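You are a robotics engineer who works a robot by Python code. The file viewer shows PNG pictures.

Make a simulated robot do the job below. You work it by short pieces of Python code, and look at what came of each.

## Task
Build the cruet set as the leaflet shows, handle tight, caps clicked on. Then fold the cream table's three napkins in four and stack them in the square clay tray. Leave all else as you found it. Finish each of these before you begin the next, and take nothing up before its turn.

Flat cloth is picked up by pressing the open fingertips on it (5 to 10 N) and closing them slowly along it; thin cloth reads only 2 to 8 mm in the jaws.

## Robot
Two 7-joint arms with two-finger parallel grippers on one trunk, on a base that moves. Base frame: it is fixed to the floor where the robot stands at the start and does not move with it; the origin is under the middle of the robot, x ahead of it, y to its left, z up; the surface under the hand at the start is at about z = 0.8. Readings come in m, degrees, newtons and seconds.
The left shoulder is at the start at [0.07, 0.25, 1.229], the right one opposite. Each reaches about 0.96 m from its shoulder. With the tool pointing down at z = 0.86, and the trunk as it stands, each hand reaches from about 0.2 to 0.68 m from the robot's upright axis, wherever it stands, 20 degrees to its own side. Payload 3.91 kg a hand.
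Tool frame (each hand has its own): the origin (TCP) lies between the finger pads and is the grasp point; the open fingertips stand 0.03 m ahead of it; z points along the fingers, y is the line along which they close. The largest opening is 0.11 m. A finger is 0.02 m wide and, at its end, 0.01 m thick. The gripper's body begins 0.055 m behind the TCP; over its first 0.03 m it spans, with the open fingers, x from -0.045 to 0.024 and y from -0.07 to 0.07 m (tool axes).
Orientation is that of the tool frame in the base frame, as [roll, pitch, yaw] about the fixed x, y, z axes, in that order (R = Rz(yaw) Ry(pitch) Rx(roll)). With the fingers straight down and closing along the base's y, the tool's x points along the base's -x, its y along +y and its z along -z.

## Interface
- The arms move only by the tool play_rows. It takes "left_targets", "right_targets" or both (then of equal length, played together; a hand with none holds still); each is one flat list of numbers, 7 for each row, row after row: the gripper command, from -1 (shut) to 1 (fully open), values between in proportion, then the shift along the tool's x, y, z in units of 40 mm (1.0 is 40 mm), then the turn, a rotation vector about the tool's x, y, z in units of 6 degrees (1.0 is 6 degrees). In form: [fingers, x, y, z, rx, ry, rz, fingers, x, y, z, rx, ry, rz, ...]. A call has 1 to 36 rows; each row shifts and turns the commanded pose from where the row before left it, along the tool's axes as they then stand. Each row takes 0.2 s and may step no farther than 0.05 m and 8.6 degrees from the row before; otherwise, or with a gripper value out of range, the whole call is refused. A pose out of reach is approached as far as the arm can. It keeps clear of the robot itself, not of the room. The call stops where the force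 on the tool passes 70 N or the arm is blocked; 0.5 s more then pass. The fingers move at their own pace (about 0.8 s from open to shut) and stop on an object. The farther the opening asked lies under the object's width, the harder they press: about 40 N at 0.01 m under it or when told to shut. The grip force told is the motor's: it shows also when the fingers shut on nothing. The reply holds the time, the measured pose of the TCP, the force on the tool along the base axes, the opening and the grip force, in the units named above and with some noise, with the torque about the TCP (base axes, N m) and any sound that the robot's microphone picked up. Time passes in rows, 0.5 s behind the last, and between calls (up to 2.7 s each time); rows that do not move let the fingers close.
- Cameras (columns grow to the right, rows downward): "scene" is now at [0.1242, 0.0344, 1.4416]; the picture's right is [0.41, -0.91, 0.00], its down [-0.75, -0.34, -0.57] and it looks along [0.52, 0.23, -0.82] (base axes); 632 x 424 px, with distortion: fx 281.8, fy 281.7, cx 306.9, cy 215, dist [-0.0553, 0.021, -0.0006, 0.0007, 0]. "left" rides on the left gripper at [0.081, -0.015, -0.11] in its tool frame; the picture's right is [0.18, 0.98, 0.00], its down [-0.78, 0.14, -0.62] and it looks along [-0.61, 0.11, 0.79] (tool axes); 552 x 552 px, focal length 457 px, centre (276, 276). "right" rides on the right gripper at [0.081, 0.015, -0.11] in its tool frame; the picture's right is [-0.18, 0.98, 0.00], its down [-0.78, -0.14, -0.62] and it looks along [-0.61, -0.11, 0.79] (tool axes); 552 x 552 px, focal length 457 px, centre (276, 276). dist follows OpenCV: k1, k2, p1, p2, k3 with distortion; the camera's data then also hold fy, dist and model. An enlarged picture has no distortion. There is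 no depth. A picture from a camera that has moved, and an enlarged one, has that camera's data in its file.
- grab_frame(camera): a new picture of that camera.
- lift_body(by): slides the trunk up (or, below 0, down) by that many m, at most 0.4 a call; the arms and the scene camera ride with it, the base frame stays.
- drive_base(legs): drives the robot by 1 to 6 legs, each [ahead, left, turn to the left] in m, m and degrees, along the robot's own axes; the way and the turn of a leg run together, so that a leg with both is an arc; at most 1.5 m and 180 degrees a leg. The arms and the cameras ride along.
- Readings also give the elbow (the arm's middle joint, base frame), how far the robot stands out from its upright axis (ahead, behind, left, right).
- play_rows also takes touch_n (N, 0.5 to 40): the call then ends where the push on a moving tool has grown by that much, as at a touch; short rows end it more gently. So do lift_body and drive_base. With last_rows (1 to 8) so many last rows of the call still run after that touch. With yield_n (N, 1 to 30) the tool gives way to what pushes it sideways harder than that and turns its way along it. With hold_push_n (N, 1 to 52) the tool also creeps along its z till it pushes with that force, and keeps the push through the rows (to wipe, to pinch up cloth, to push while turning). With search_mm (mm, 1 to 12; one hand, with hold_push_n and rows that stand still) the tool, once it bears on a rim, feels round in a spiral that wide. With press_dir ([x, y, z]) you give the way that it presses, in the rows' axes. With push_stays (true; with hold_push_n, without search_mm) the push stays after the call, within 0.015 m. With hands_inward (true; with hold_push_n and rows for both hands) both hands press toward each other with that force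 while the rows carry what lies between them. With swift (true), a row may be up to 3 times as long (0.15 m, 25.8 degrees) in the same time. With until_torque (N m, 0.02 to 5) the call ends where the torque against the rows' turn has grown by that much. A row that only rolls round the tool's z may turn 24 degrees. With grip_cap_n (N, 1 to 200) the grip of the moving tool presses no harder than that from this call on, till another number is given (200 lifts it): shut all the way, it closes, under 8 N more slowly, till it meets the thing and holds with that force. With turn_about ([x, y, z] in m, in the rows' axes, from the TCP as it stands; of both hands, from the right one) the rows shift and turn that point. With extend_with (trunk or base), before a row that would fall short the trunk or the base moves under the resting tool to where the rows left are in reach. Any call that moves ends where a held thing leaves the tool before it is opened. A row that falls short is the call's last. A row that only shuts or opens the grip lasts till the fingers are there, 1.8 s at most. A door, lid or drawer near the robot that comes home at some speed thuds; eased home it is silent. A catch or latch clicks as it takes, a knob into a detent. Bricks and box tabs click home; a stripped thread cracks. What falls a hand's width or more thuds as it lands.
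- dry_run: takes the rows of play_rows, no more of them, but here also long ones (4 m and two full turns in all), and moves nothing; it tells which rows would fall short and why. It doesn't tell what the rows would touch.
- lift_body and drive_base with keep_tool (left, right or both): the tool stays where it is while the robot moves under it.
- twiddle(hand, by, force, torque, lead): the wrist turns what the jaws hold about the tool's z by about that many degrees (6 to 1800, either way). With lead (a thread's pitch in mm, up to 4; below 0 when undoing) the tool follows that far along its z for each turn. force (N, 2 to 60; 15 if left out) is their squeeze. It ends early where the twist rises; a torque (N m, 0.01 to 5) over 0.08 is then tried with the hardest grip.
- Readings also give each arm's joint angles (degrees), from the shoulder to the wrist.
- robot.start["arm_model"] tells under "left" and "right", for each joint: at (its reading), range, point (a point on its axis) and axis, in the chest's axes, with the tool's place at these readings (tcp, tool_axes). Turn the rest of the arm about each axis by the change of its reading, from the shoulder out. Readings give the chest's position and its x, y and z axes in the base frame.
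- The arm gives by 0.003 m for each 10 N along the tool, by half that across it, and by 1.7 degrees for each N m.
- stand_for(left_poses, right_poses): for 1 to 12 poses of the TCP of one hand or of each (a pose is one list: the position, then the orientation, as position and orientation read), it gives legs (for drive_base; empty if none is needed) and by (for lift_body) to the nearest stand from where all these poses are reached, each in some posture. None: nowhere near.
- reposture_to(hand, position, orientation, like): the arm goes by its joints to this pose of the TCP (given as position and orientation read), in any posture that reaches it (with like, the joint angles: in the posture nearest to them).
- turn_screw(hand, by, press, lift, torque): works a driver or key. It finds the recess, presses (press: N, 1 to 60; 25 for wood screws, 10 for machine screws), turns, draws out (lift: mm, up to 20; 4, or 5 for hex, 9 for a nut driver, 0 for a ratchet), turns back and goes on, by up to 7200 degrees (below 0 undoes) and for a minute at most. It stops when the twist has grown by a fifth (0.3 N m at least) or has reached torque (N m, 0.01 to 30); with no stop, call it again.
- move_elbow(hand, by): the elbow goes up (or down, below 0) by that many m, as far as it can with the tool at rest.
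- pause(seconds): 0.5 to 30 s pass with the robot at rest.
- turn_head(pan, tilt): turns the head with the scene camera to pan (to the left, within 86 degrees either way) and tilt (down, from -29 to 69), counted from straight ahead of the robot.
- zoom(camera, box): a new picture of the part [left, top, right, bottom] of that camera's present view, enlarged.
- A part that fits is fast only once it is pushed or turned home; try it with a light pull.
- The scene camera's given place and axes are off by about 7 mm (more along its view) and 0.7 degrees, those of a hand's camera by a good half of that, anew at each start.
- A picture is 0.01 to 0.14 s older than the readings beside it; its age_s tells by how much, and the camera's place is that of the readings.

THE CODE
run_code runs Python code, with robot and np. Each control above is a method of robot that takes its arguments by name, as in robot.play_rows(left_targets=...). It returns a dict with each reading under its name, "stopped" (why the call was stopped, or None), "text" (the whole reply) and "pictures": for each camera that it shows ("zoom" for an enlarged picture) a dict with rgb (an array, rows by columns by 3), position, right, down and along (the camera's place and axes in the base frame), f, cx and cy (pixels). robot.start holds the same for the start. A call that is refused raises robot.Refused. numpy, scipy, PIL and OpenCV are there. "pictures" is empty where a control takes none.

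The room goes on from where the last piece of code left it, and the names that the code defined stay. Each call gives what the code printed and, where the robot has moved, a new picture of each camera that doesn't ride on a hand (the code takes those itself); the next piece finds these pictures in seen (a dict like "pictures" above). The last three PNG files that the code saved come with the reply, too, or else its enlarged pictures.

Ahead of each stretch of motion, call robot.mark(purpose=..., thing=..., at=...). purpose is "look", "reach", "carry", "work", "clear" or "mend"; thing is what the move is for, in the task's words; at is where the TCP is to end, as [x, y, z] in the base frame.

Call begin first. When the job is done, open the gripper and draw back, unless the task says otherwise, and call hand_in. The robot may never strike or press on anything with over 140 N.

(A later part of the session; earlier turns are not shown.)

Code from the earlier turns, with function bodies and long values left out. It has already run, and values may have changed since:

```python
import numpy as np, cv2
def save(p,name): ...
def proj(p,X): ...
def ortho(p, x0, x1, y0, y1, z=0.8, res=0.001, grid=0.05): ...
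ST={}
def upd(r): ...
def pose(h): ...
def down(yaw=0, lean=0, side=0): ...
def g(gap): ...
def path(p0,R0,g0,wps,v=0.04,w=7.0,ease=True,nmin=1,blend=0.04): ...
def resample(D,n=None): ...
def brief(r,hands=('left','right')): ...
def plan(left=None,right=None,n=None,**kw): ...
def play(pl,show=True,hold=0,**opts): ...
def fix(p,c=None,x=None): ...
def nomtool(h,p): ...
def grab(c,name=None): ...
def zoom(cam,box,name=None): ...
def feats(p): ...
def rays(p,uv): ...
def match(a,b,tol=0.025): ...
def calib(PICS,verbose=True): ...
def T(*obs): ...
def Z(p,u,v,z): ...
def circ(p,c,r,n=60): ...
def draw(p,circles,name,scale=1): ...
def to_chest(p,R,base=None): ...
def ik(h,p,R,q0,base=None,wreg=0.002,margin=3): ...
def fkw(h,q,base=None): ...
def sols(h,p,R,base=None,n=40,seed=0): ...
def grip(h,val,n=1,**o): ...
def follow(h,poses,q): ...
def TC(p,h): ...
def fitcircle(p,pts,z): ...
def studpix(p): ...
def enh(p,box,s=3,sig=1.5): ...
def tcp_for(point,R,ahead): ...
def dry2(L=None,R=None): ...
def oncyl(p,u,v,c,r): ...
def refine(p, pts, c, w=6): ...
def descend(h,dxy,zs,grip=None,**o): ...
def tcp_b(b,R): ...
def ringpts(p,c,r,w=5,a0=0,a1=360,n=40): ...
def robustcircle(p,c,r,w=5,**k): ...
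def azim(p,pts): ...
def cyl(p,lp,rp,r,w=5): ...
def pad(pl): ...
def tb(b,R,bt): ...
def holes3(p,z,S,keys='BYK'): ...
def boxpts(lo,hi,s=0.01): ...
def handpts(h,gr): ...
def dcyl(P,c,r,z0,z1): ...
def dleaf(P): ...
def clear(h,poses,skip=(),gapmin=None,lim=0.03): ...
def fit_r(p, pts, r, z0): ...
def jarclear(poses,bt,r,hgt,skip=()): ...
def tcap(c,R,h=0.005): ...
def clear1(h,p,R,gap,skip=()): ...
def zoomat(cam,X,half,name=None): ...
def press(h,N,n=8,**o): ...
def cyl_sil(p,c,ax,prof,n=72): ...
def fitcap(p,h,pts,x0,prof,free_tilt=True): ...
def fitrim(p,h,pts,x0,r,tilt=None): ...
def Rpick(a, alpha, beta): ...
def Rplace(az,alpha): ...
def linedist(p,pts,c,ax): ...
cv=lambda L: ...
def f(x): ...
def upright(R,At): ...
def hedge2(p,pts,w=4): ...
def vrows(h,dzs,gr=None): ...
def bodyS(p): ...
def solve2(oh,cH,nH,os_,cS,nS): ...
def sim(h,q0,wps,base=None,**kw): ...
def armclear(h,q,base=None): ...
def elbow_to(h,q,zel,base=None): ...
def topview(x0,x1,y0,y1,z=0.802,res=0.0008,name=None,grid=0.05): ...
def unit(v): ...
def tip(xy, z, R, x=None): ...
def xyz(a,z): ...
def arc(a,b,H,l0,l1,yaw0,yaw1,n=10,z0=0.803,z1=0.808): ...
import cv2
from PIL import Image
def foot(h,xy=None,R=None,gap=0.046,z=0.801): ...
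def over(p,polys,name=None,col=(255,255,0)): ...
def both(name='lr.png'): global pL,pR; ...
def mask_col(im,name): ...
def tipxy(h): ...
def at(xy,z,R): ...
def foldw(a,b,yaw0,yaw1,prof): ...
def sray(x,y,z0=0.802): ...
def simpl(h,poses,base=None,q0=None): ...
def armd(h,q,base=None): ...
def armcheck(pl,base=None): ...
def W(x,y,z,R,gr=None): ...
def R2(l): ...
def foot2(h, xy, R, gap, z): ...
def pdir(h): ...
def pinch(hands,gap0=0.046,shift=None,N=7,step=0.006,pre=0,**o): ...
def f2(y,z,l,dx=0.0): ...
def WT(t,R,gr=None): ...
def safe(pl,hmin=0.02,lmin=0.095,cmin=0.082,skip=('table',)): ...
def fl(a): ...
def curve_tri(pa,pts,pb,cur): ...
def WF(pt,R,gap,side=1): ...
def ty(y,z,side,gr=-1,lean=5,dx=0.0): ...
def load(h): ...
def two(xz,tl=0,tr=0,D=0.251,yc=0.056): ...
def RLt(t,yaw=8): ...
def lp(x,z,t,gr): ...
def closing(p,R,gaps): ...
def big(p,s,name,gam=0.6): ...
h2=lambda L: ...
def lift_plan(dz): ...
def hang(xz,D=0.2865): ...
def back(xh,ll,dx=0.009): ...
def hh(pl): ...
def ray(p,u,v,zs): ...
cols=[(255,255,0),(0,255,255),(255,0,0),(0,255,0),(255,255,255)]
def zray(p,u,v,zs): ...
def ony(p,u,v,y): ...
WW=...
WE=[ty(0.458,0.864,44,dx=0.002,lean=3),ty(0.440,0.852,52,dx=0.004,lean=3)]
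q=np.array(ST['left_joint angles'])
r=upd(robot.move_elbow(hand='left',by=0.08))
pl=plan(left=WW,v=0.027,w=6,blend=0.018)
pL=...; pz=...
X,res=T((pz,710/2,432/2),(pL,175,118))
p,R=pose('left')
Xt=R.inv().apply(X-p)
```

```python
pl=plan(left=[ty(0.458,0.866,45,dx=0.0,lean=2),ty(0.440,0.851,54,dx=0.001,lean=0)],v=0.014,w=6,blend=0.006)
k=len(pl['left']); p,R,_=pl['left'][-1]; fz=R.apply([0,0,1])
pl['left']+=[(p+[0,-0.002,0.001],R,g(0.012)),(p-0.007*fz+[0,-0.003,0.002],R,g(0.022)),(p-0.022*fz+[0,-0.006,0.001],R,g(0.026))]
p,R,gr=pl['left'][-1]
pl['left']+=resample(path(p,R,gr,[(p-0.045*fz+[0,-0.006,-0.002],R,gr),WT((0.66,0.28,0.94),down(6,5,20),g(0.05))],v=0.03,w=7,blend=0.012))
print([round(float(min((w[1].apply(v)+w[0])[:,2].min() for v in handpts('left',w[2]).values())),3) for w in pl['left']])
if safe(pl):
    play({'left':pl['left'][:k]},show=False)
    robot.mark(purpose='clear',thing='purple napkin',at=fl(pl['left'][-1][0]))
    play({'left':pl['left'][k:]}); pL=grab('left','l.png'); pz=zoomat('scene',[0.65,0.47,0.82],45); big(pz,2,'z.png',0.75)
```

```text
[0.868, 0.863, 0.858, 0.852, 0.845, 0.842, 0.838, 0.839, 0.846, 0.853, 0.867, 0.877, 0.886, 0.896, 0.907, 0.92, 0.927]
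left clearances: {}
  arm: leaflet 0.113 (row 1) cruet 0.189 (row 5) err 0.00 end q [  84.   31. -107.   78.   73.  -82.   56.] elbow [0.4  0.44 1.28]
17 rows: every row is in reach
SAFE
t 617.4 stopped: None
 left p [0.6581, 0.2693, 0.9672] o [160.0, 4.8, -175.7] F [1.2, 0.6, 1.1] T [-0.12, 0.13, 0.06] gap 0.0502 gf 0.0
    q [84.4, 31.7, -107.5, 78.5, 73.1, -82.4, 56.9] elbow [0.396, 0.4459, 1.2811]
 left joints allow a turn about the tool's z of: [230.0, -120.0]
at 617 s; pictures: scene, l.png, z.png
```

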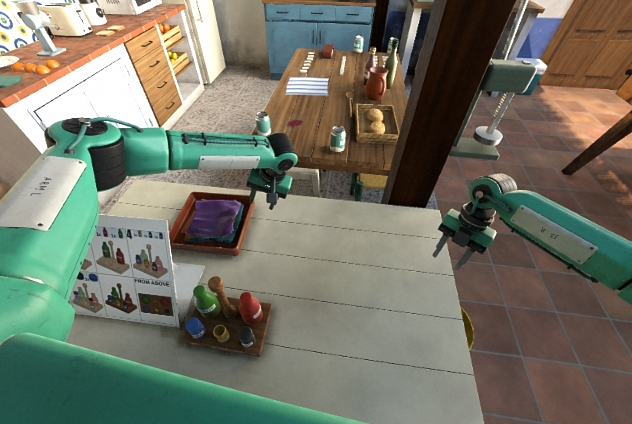

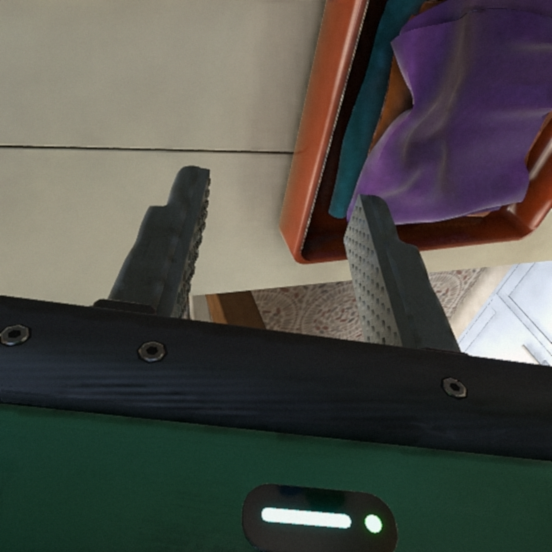

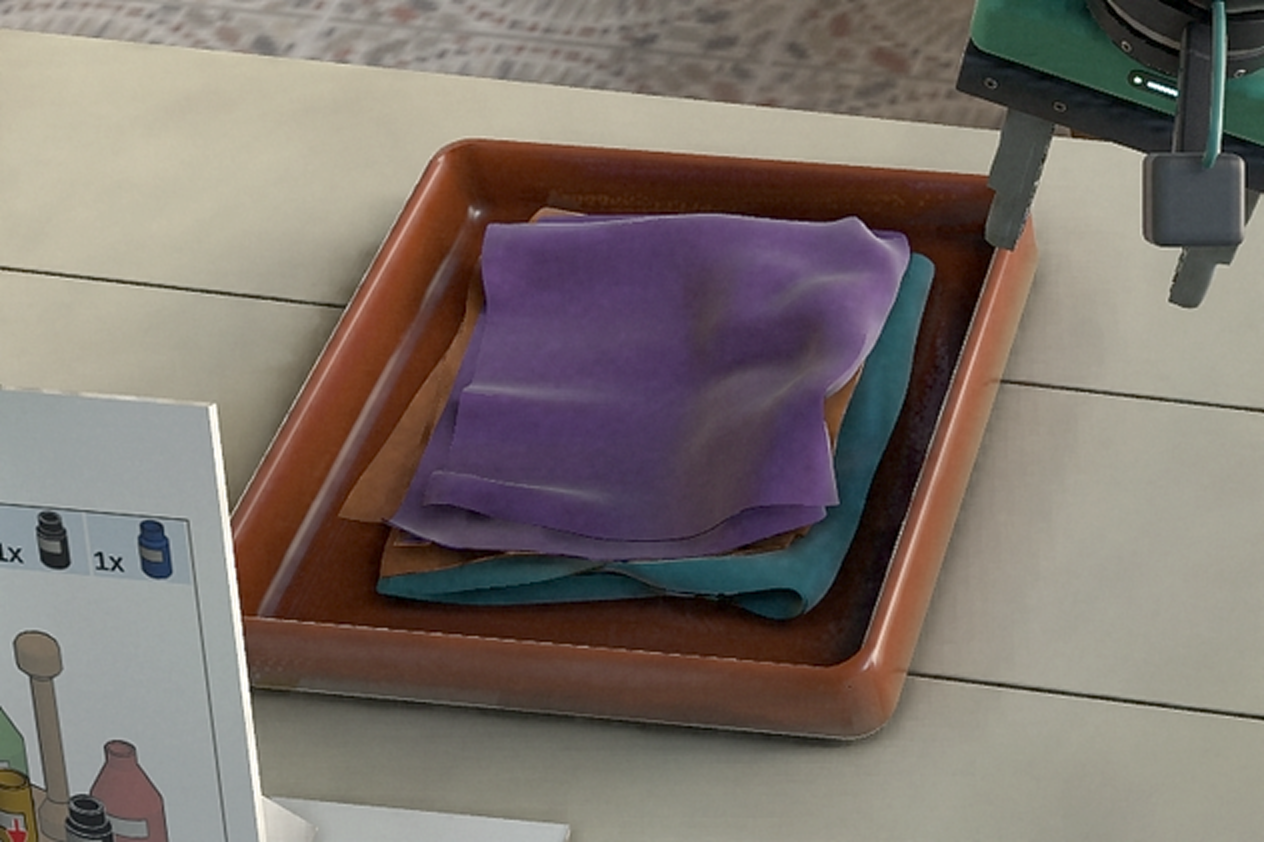

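```python
a=zoomat('scene',[0.655,0.47,0.83],28); big(a,2,'a.png',0.65)
b=zoom('left',[300,0,552,252]); big(b,1.8,'b.png',0.6)
c=zoomat('scene',[0.34,0.28,0.88],55); big(c,2,'c.png',0.8)
```

```text
at 617 s; pictures: a.png, b.png, c.png
```

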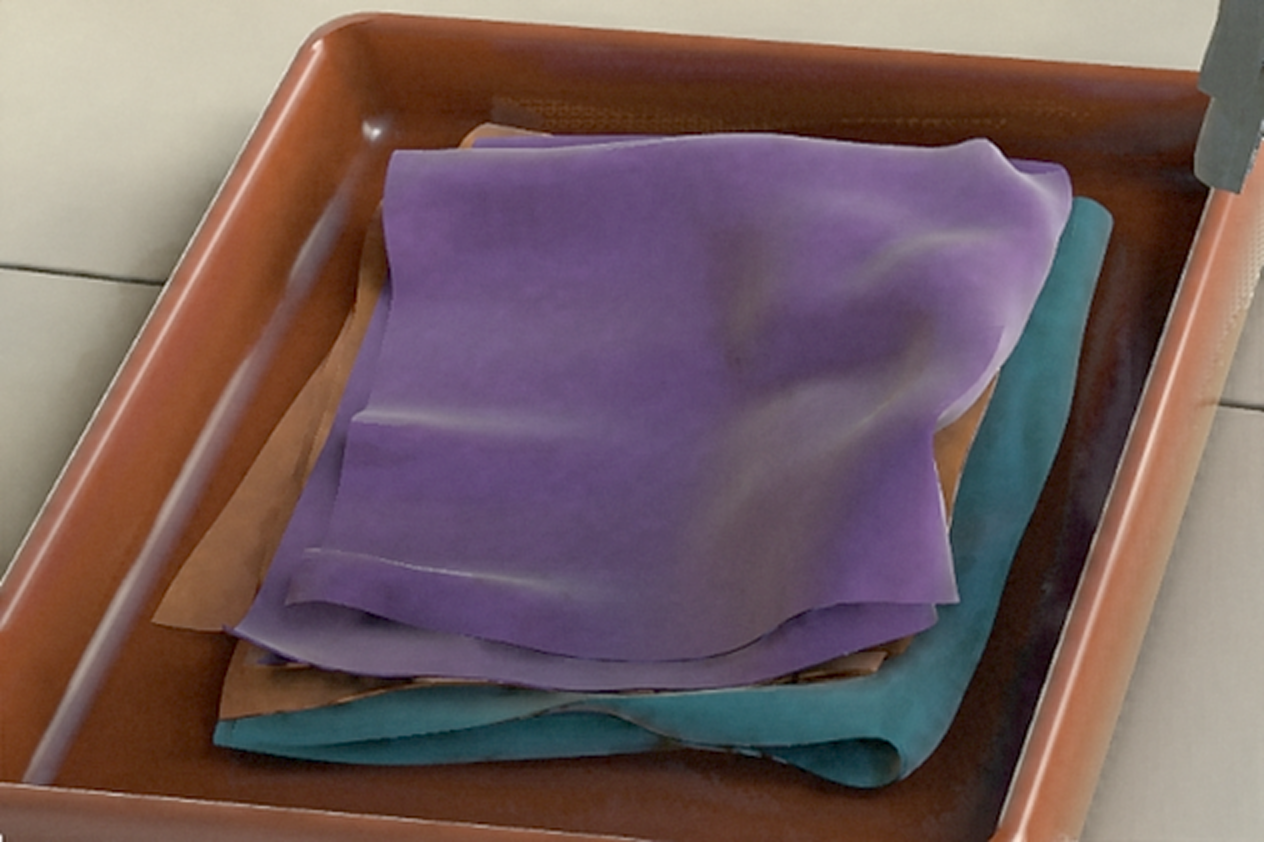

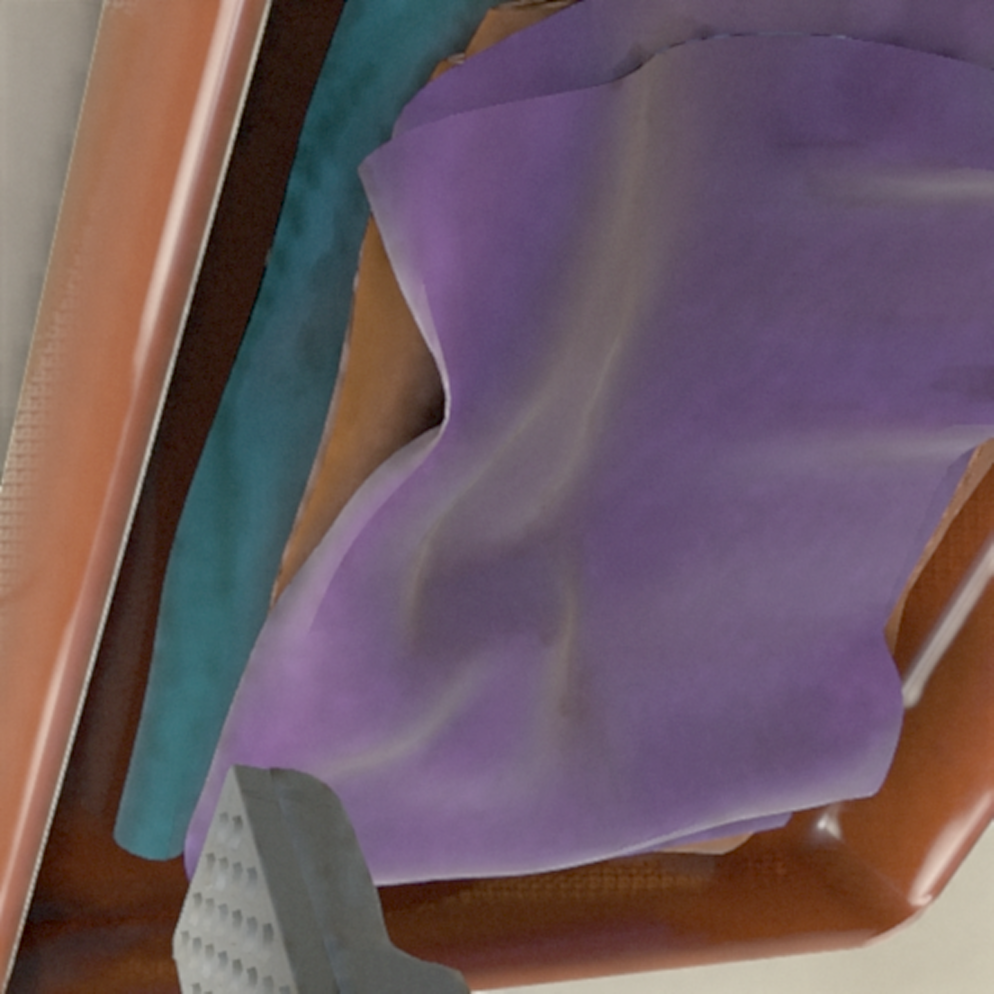

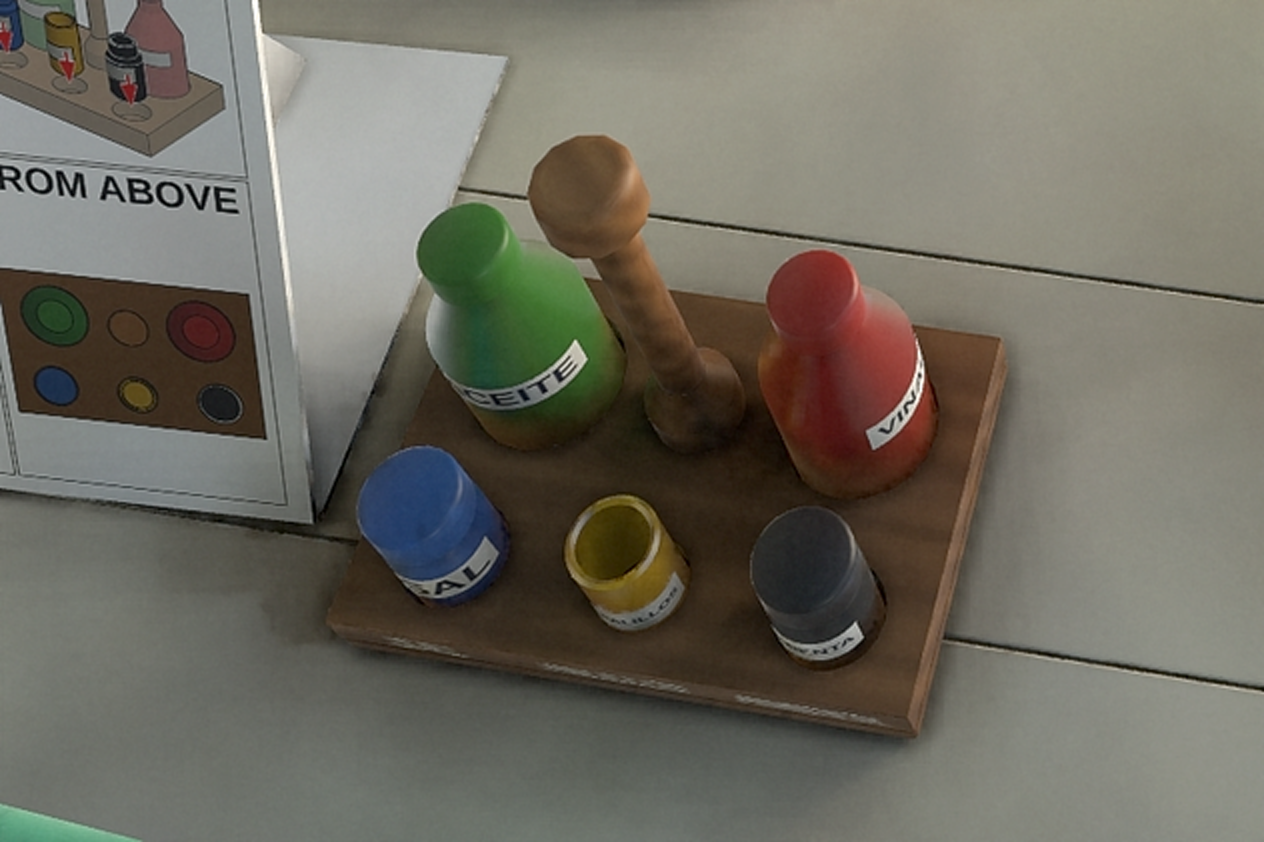

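```python
for nm,(s,l) in dict(peak=((935,432),(448,405)),NR=((957,601),(360,170)),FL=((392,152),(878,795)),tealFR=((1108,215),(117,845)),edge=((357,418),(990,432)),edge2=((1000,345),(330,540))).items():
    X,res=T((a,s[0]/2,s[1]/2),(b,l[0]/1.8,l[1]/1.8)); print(nm,np.round(X,4),res)
im=ortho(fix(a),0.54,0.79,0.35,0.60,0.838,0.0003,0.05); save(im,'top.png')
```

```text
peak [0.6483 0.3899 0.851 ] [0.0012, 0.0012]
NR [0.6285 0.3837 0.8181] [0.0011, 0.0011]
FL [0.7216 0.5651 0.8298] [0.0006, 0.0006]
tealFR [0.7615 0.4027 0.8018] [0.001, 0.001]
edge [0.6474 0.5381 0.8214] [0.0011, 0.0011]
edge2 [0.6717 0.3824 0.8524] [0.0039, 0.0039]
at 617 s; pictures: top.png
```

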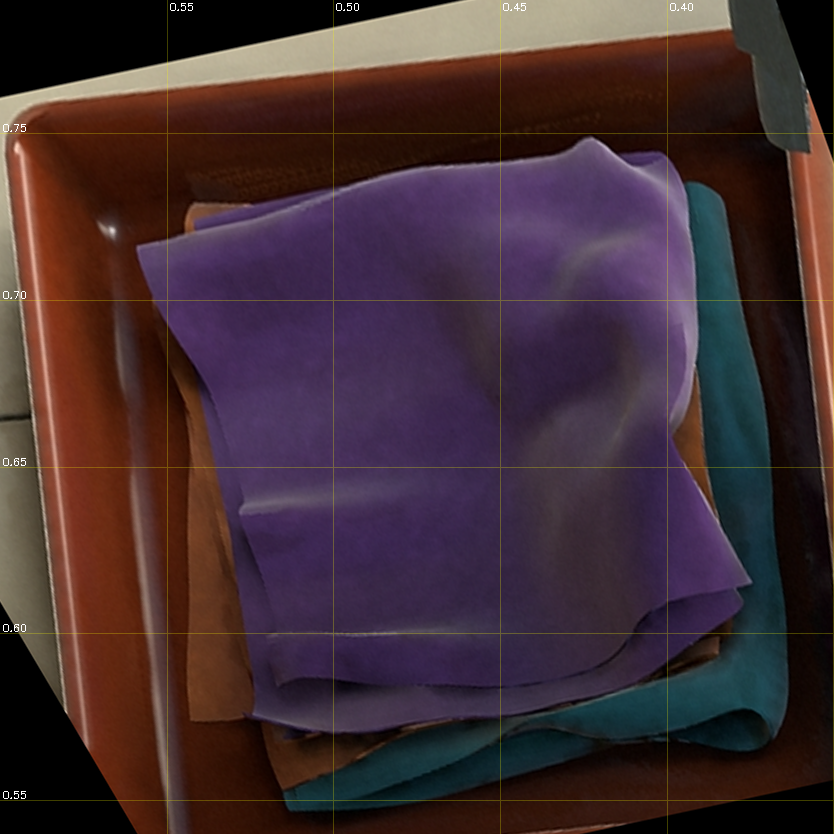

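```python
print('orange NR',T((a,882/2,653/2),(b,462/1.8,57/1.8)))
imb=np.ascontiguousarray(cv2.resize((255*(b['rgb']/255.)**0.6).astype(np.uint8),None,fx=1.8,fy=1.8))
zs=np.arange(0.81,0.871,0.01)
for (u,v),col in zip([(953,520),(975,440),(997,375),(945,520),(965,405),(1030,290),(935,612)],cols+[(255,0,255),(255,128,0)]):
    X=zray(a,u/2,v/2,zs); uv=proj(fix(b),X)*1.8; print((u,v),np.round(X[[1,3]],3).tolist())
    for q,z in zip(uv,zs):
        cv2.circle(imb,(int(q[0]),int(q[1])),3,col,-1); cv2.putText(imb,'%d'%round(z*100),(int(q[0])+4,int(q[1])),0,0.4,col,1)
Image.fromarray(imb).save('e.png')
```

```text
orange NR (array([0.6121, 0.3945, 0.8165]), [0.0016, 0.0016])
(953, 520) [[0.65, 0.394, 0.82], [0.635, 0.383, 0.84]]
(975, 440) [[0.673, 0.398, 0.82], [0.658, 0.387, 0.84]]
(997, 375) [[0.693, 0.401, 0.82], [0.677, 0.39, 0.84]]
(945, 520) [[0.649, 0.395, 0.82], [0.635, 0.385, 0.84]]
(965, 405) [[0.683, 0.404, 0.82], [0.667, 0.394, 0.84]]
(1030, 290) [[0.72, 0.403, 0.82], [0.703, 0.392, 0.84]]
(935, 612) [[0.624, 0.387, 0.82], [0.61, 0.377, 0.84]]
at 617 s; pictures: e.png
```

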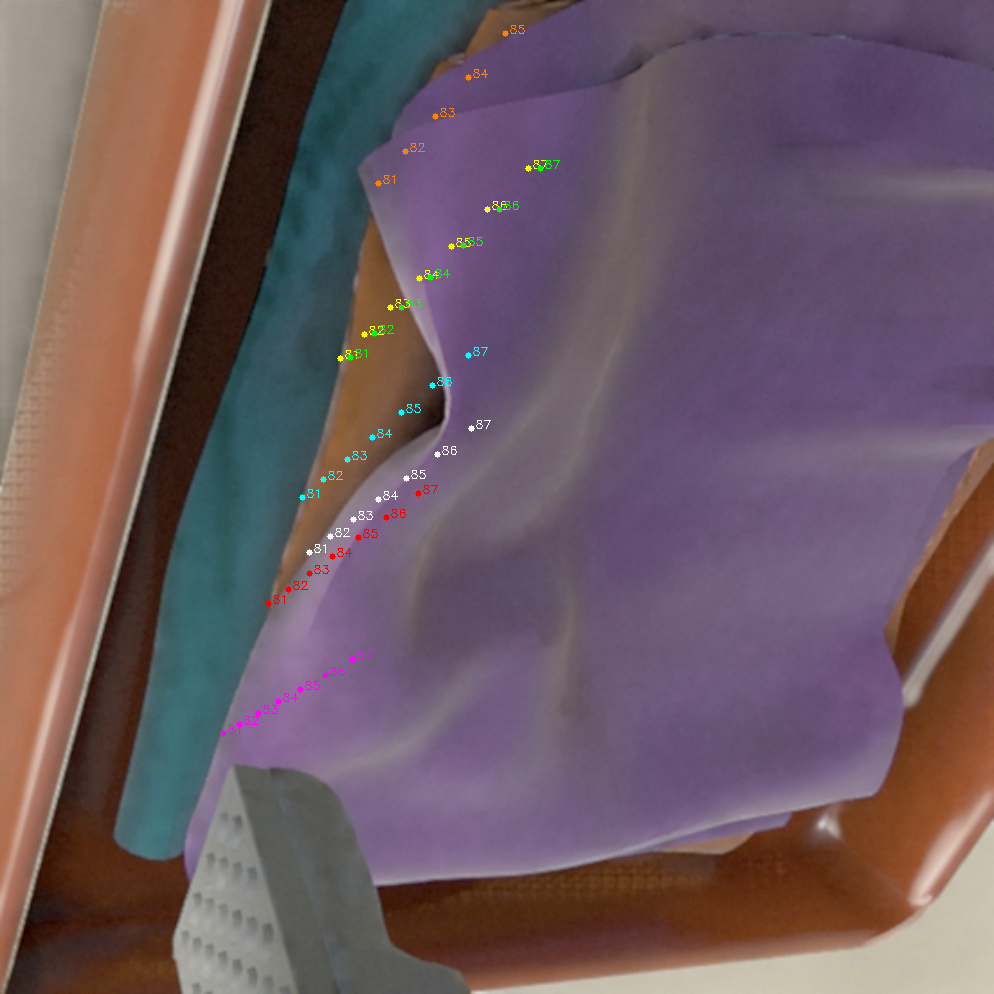

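```python
def LT(x,y,z,R,gap=0.03): return (np.array([x,y,z])-R.apply([0,-(gap/2+0.005),0.03]),R,g(gap))
RS=down(6,2,57)
A1=[LT(0.657,0.365,0.875,RS),LT(0.657,0.379,0.845,RS)]
A2=[LT(0.655,0.403,0.8325,RS),LT(0.602,0.399,0.8325,RS),LT(0.598,0.372,0.852,RS)]
pl=plan(left=A1+A2,v=0.03,w=7,blend=0.006); print(safe(pl))
# clearance to the tray rim
c_,s_=np.cos(np.radians(6)),np.sin(np.radians(6)); t=np.linspace(-0.125,0.125,60)
rim=np.vstack([np.c_[t,np.full(60,k)] for k in(-0.125,-0.115,0.125)]+[np.c_[np.full(60,k),t] for k in(-0.125,-0.115,0.125)]); rim=np.c_[rim@np.array([[c_,s_],[-s_,c_]])+[0.653,0.472],np.full(len(rim),0.833)]
from scipy.spatial import cKDTree
print([round(float(min(cKDTree(rim).query(w[1].apply(v)+w[0])[0].min() for v in handpts('left',w[2]).values())),3) for w in pl['left']])
print([round(float(min((w[1].apply(v)+w[0])[:,2].min() for v in handpts('left',w[2]).values())),3) for w in pl['left']])
```

```text
left clearances: {}
  arm: leaflet 0.123 (row 8) cruet 0.166 (row 9) err 0.00 end q [  78.   24. -125.   70.   61.  -98.   64.] elbow [0.41 0.4  1.23]
11 rows: every row is in reach
SAFE
True
[0.112, 0.094, 0.074, 0.055, 0.043, 0.031, 0.008, 0.01, 0.011, 0.011, 0.016]
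[0.916, 0.905, 0.894, 0.884, 0.876, 0.863, 0.838, 0.827, 0.827, 0.833, 0.847]
at 617 s; pictures: scene
```

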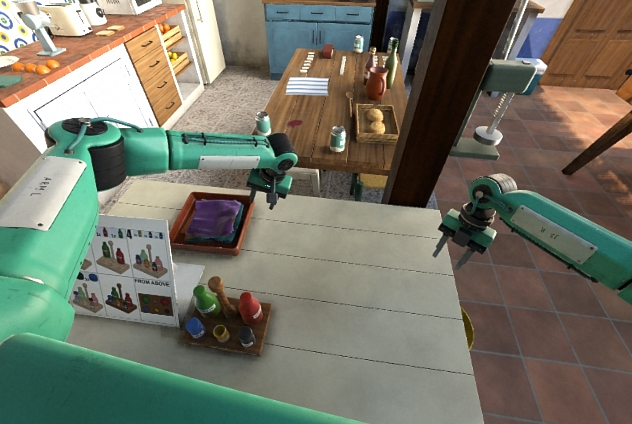

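```python
robot.mark(purpose='mend',thing='purple napkin, smooth its raised edge',at=fl(A2[1][0]))
pl=plan(left=[LT(0.657,0.355,0.872,RS),LT(0.657,0.380,0.848,RS)],v=0.025,w=7,blend=0.015)
if safe(pl):
    play(pl,hold=1); pL=grab('left'); big(pL,1.8,'l.png',0.6); pz=zoomat('scene',[0.655,0.43,0.83],28); big(pz,2,'z.png',0.65)
```

```text
left clearances: {}
  arm: leaflet 0.150 (row 7) cruet 0.187 (row 7) err 0.00 end q [  76.   18. -124.   54.   62.  -94.   54.] elbow [0.42 0.36 1.21]
8 rows: every row is in reach
SAFE
t 619.5 stopped: None
 left p [0.6571, 0.3656, 0.8819] o [123.0, 1.0, -175.8] F [0.8, 0.1, 0.9] T [-0.12, 0.01, 0.08] gap 0.0302 gf 0.1
    q [75.7, 18.9, -123.1, 55.4, 60.7, -94.8, 54.6] elbow [0.4172, 0.366, 1.216]
 left joints allow a turn about the tool's z of: [230.0, -120.0]
at 620 s; pictures: scene, l.png, z.png
```

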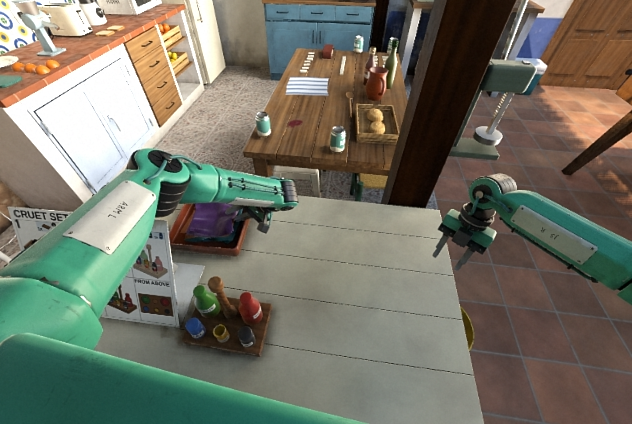

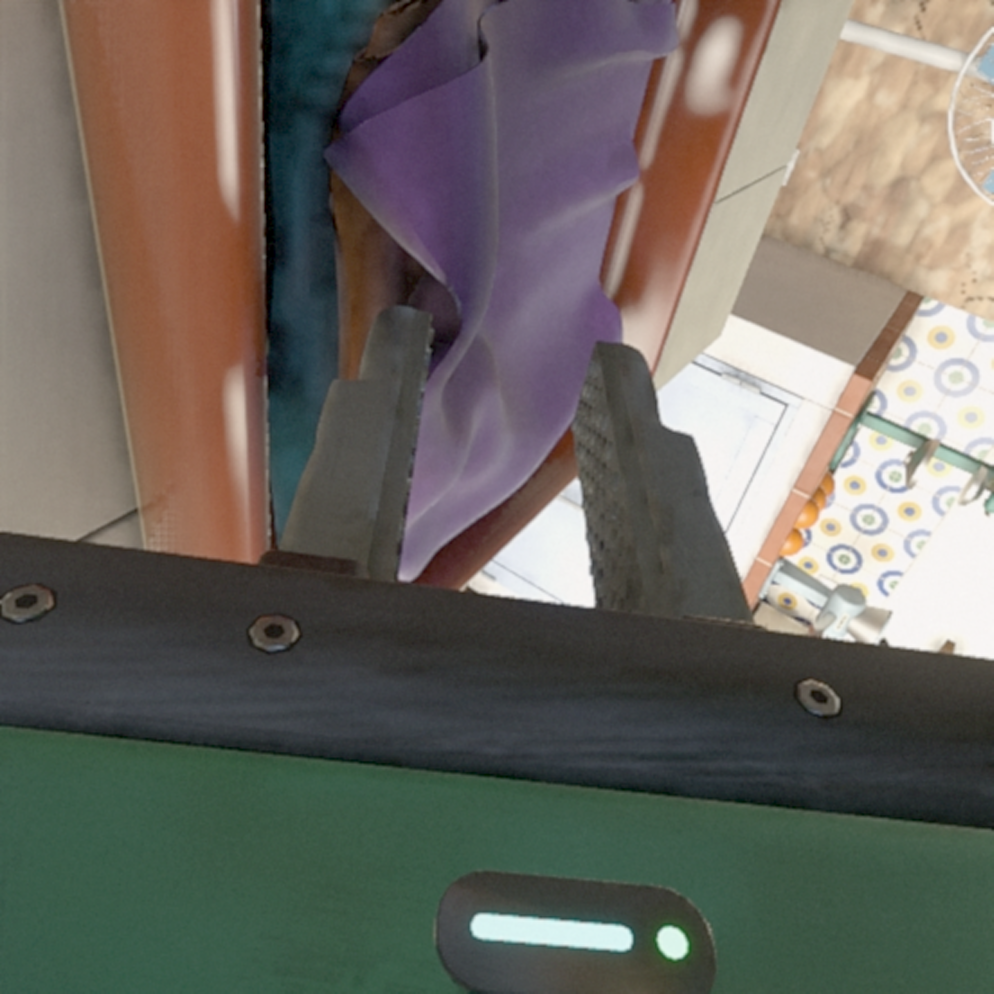

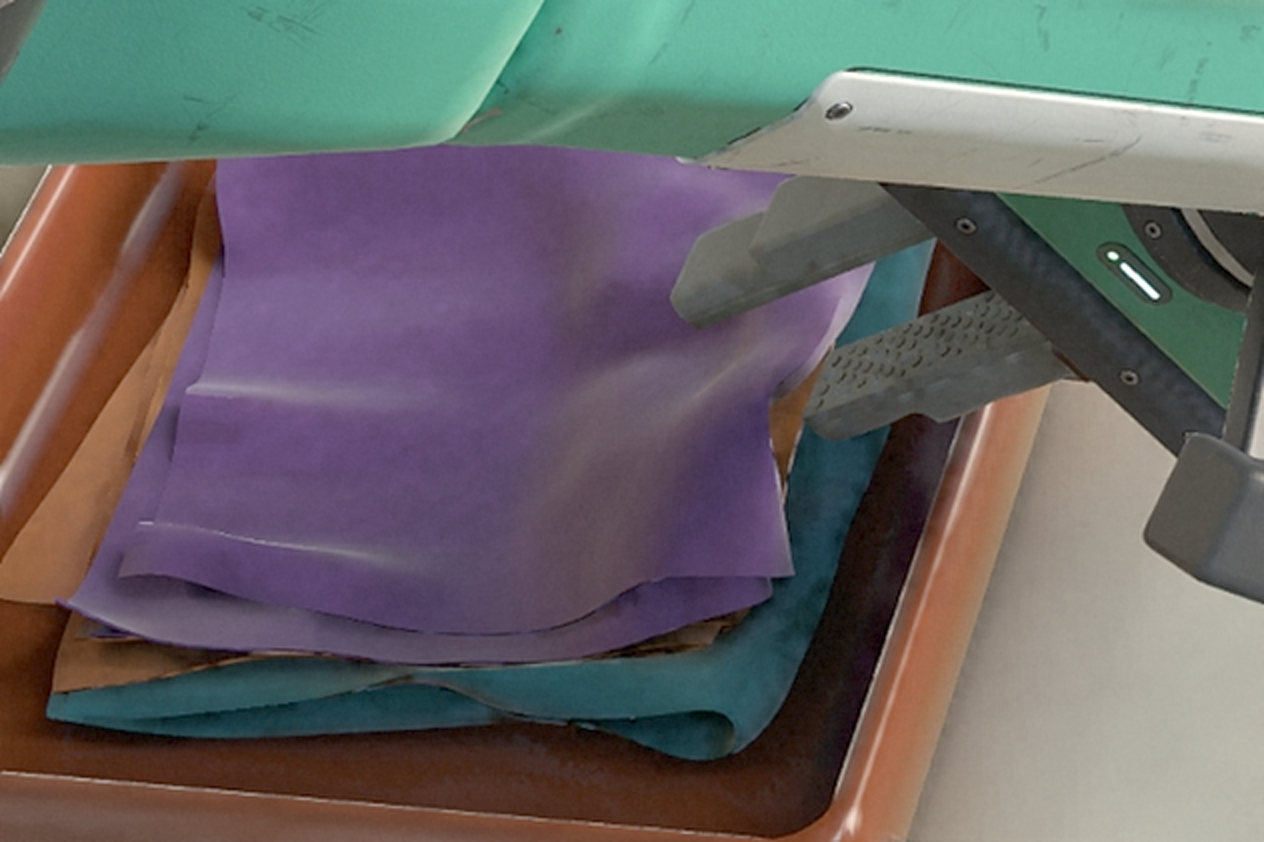

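```python
print('peak',T((b,448/1.8,405/1.8),(pL,460/1.8,315/1.8)))
print('corner',T((b,360/1.8,170/1.8),(pL,325/1.8,152/1.8)))
curve_tri(pL,[(400/1.8,238/1.8),(440/1.8,275/1.8),(455/1.8,345/1.8),(430/1.8,375/1.8)],b,np.array([(360,170),(400,270),(435,350),(448,405),(438,428),(400,455),(350,500),(300,565)])/1.8)
p,R=pose('left'); print('lower tip',p+R.apply([0,-0.02,0.03]))
print('tip by scene',T((pz,815/2,428/2),(pL,405/1.8,310/1.8)),p+R.apply([0.01,-0.02,0.03]))
```

```text
peak (array([0.6469, 0.3855, 0.8541]), [0.0005, 0.0005])
corner (array([0.6271, 0.3794, 0.8225]), [0.0001, 0.0001])
(222.22222222222223, 132.22222222222223) [0.6391 0.387  0.8365] 0.2
(244.44444444444443, 152.77777777777777) [0.6407 0.3828 0.8495] 0.5
(252.77777777777777, 191.66666666666666) [0.6516 0.3815 0.8565] 0.4
(238.88888888888889, 208.33333333333331) [0.6584 0.379  0.854 ] 0.5
lower tip [0.6566 0.3799 0.8488]
tip by scene (array([0.6504, 0.3825, 0.8437]), [0.0004, 0.0004]) [0.6467 0.3791 0.8486]
at 620 s; pictures: none, as the robot has not moved
```

```python
pl=plan(left=[LT(0.657,0.385,0.8415,RS),LT(0.656,0.400,0.836,RS),LT(0.603,0.396,0.835,RS)],v=0.009,w=7,blend=0.004)
print([round(float(min(cKDTree(rim).query(w[1].apply(v)+w[0])[0].min() for v in handpts('left',w[2]).values())),3) for w in pl['left']])
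if safe(pl):
    play(pl,touch_n=5); pL=grab('left'); big(pL,1.8,'l.png',0.6); pz=zoomat('scene',[0.655,0.43,0.83],28); big(pz,2,'z.png',0.65)
```

```text
[0.01, 0.01, 0.011, 0.011, 0.011, 0.011, 0.011, 0.011, 0.011, 0.011]
left clearances: {}
  arm: leaflet 0.119 (row 9) cruet 0.165 (row 9) err 0.00 end q [  76.   25. -124.   67.   59.  -96.   62.] elbow [0.41 0.4  1.22]
10 rows: every row is in reach
SAFE
t 623.0 stopped: None
 left p [0.6041, 0.3824, 0.8683] o [123.0, 1.1, -175.8] F [0.9, 0.0, 0.8] T [-0.08, 0.02, 0.08] gap 0.0302 gf 0.0
    q [76.4, 25.1, -124.9, 68.2, 59.6, -96.0, 62.4] elbow [0.4039, 0.407, 1.222]
 left joints allow a turn about the tool's z of: [230.0, -170.0]
at 623 s; pictures: scene, l.png, z.png
```

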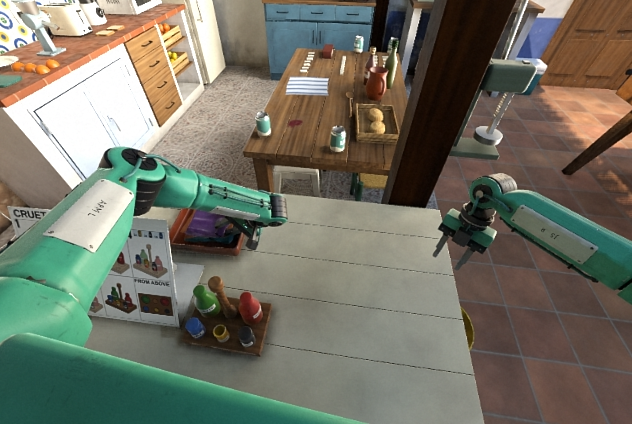

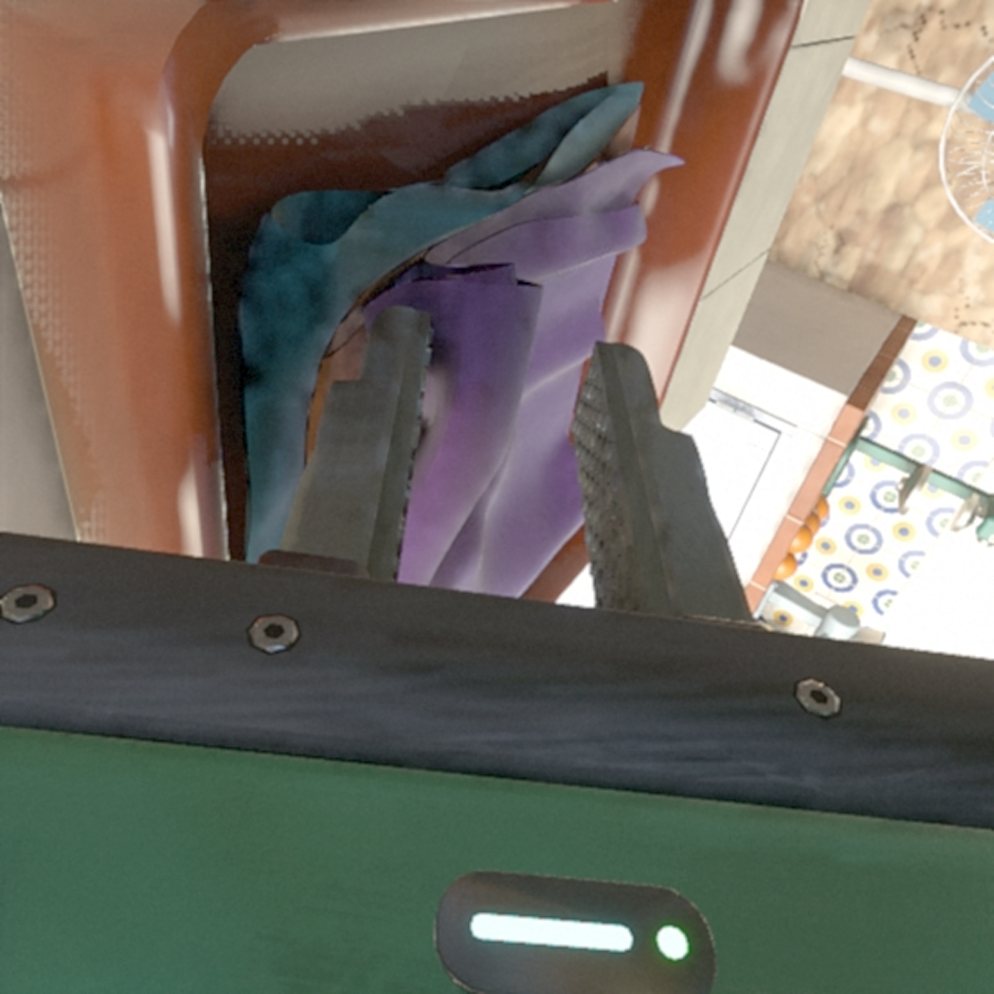

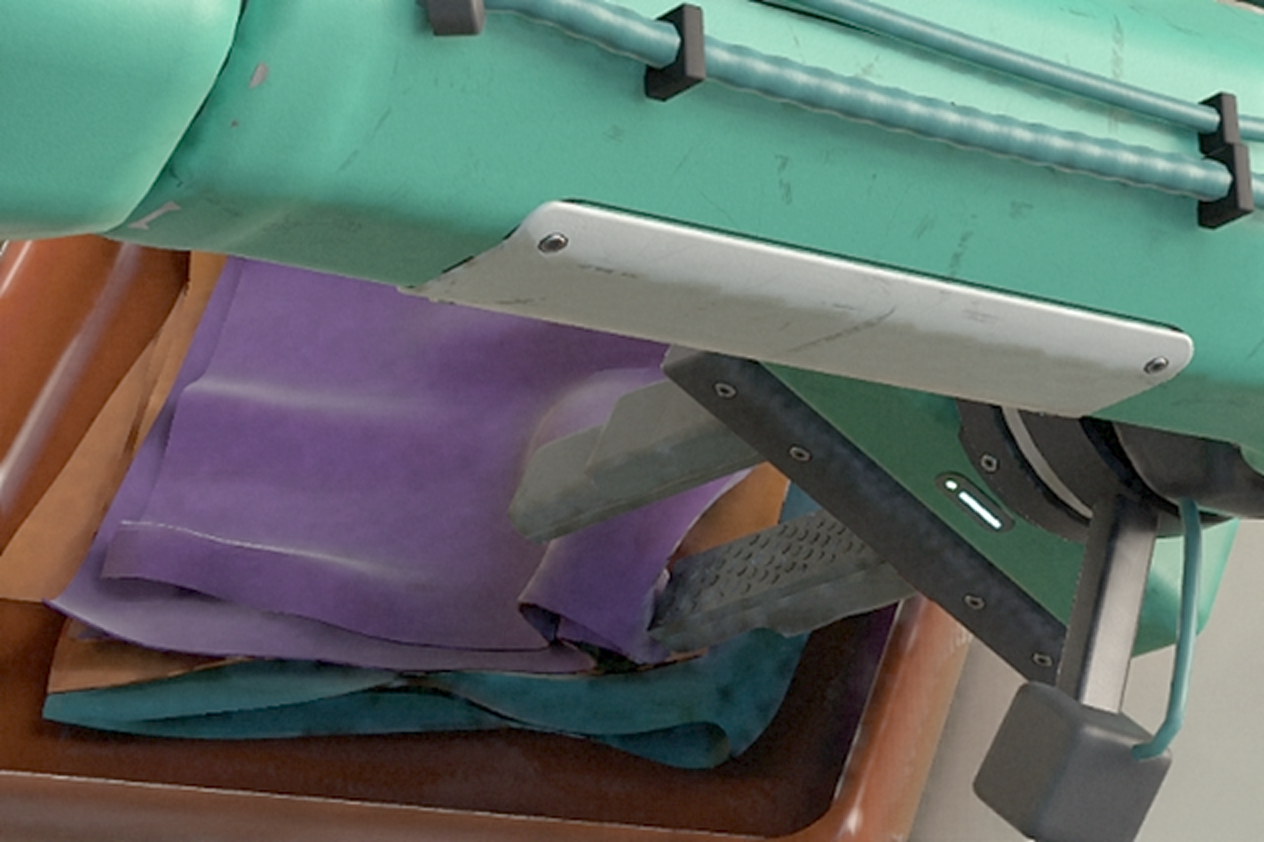

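```python
b2=zoom('left',[170,110,350,290]); big(b2,1.8,'b.png',0.55)
a2=zoomat('scene',[0.61,0.415,0.835],13); big(a2,2,'a.png',0.55)
print('curl tip',T((pz,520/2,603/2),(pL,540/1.8,285/1.8)))
```

```text
curl tip (array([0.5914, 0.425 , 0.8444]), [0.0, 0.0])
at 623 s; pictures: b.png, a.png
```

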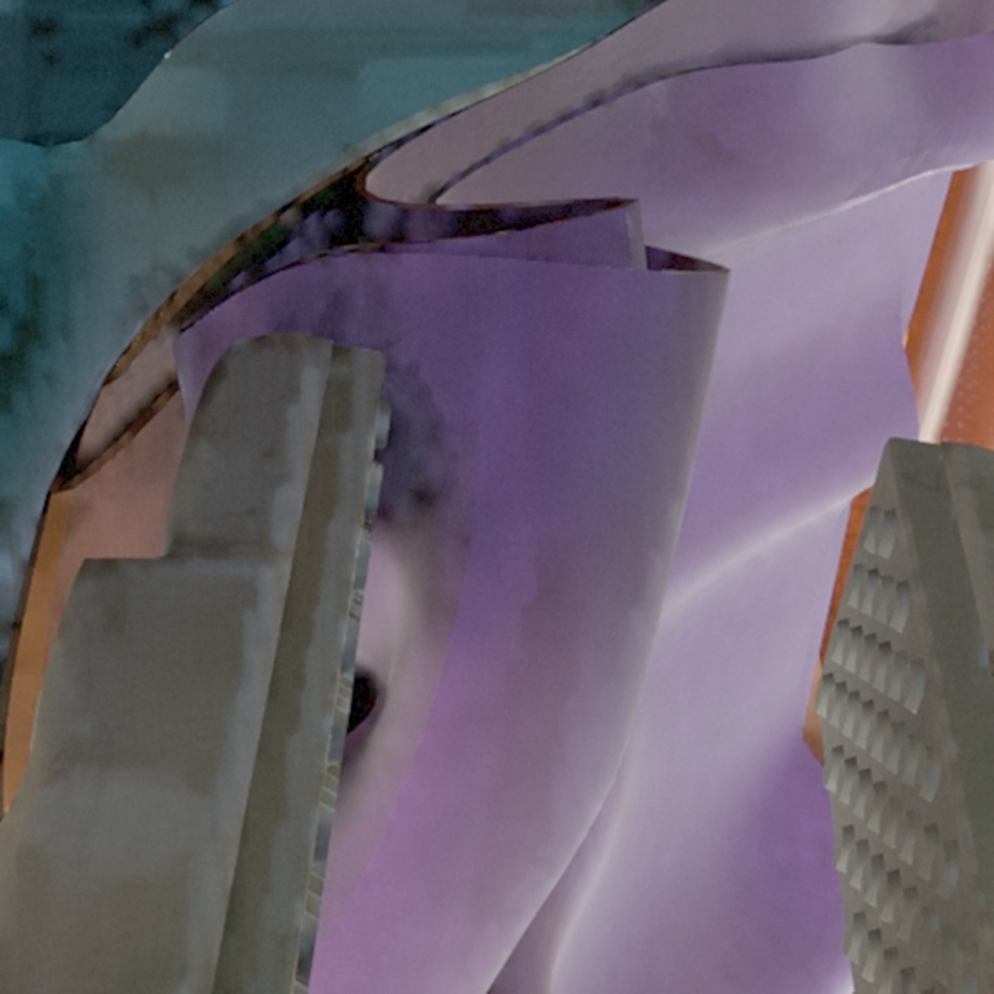

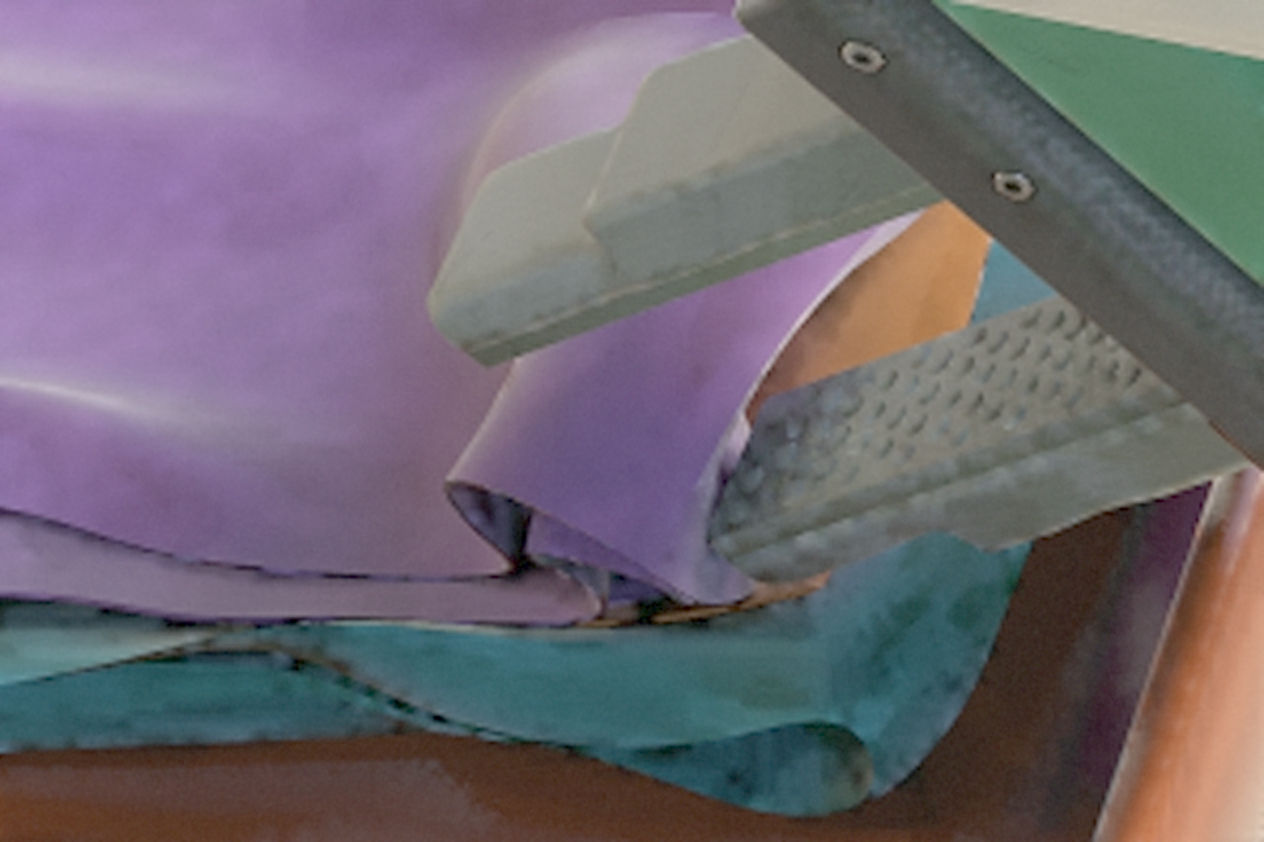

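```python
R2=down(6,2,25)
p,R=pose('left'); fz=R.apply([0,0,1])
pl=plan(left=[(p-0.022*fz,R,g(0.03)),WT((0.61,0.385,0.885),down(6,2,42),g(0.015)),WT((0.615,0.43,0.878),R2,g(0.0))],v=0.02,w=7,blend=0.012)
print([round(float(min(cKDTree(rim).query(w[1].apply(v)+w[0])[0].min() for v in handpts('left',w[2]).values())),3) for w in pl['left']])
if safe(pl):
    play(pl,hold=2); pL=grab('left'); big(pL,1.8,'l.png',0.6); pz=zoomat('scene',[0.655,0.45,0.83],28); big(pz,2,'z.png',0.65)
```

```text
[0.012, 0.014, 0.027, 0.04, 0.05, 0.058, 0.069, 0.074]
left clearances: {}
  arm: leaflet 0.111 (row 7) cruet 0.167 (row 0) err 0.00 end q [  81.   43. -114.   78.   69.  -76.   50.] elbow [0.35 0.51 1.27]
8 rows: every row is in reach
SAFE
t 625.2 stopped: None
 left p [0.6147, 0.4178, 0.9047] o [154.8, 2.2, -174.7] F [0.9, -0.1, 1.2] T [-0.05, 0.1, 0.06] gap 0.0000 gf 29.5
    q [81.6, 43.4, -114.4, 79.3, 68.8, -76.3, 51.1] elbow [0.3461, 0.513, 1.2691]
 left joints allow a turn about the tool's z of: [220.0, -120.0]
at 625 s; pictures: scene, l.png, z.png
```

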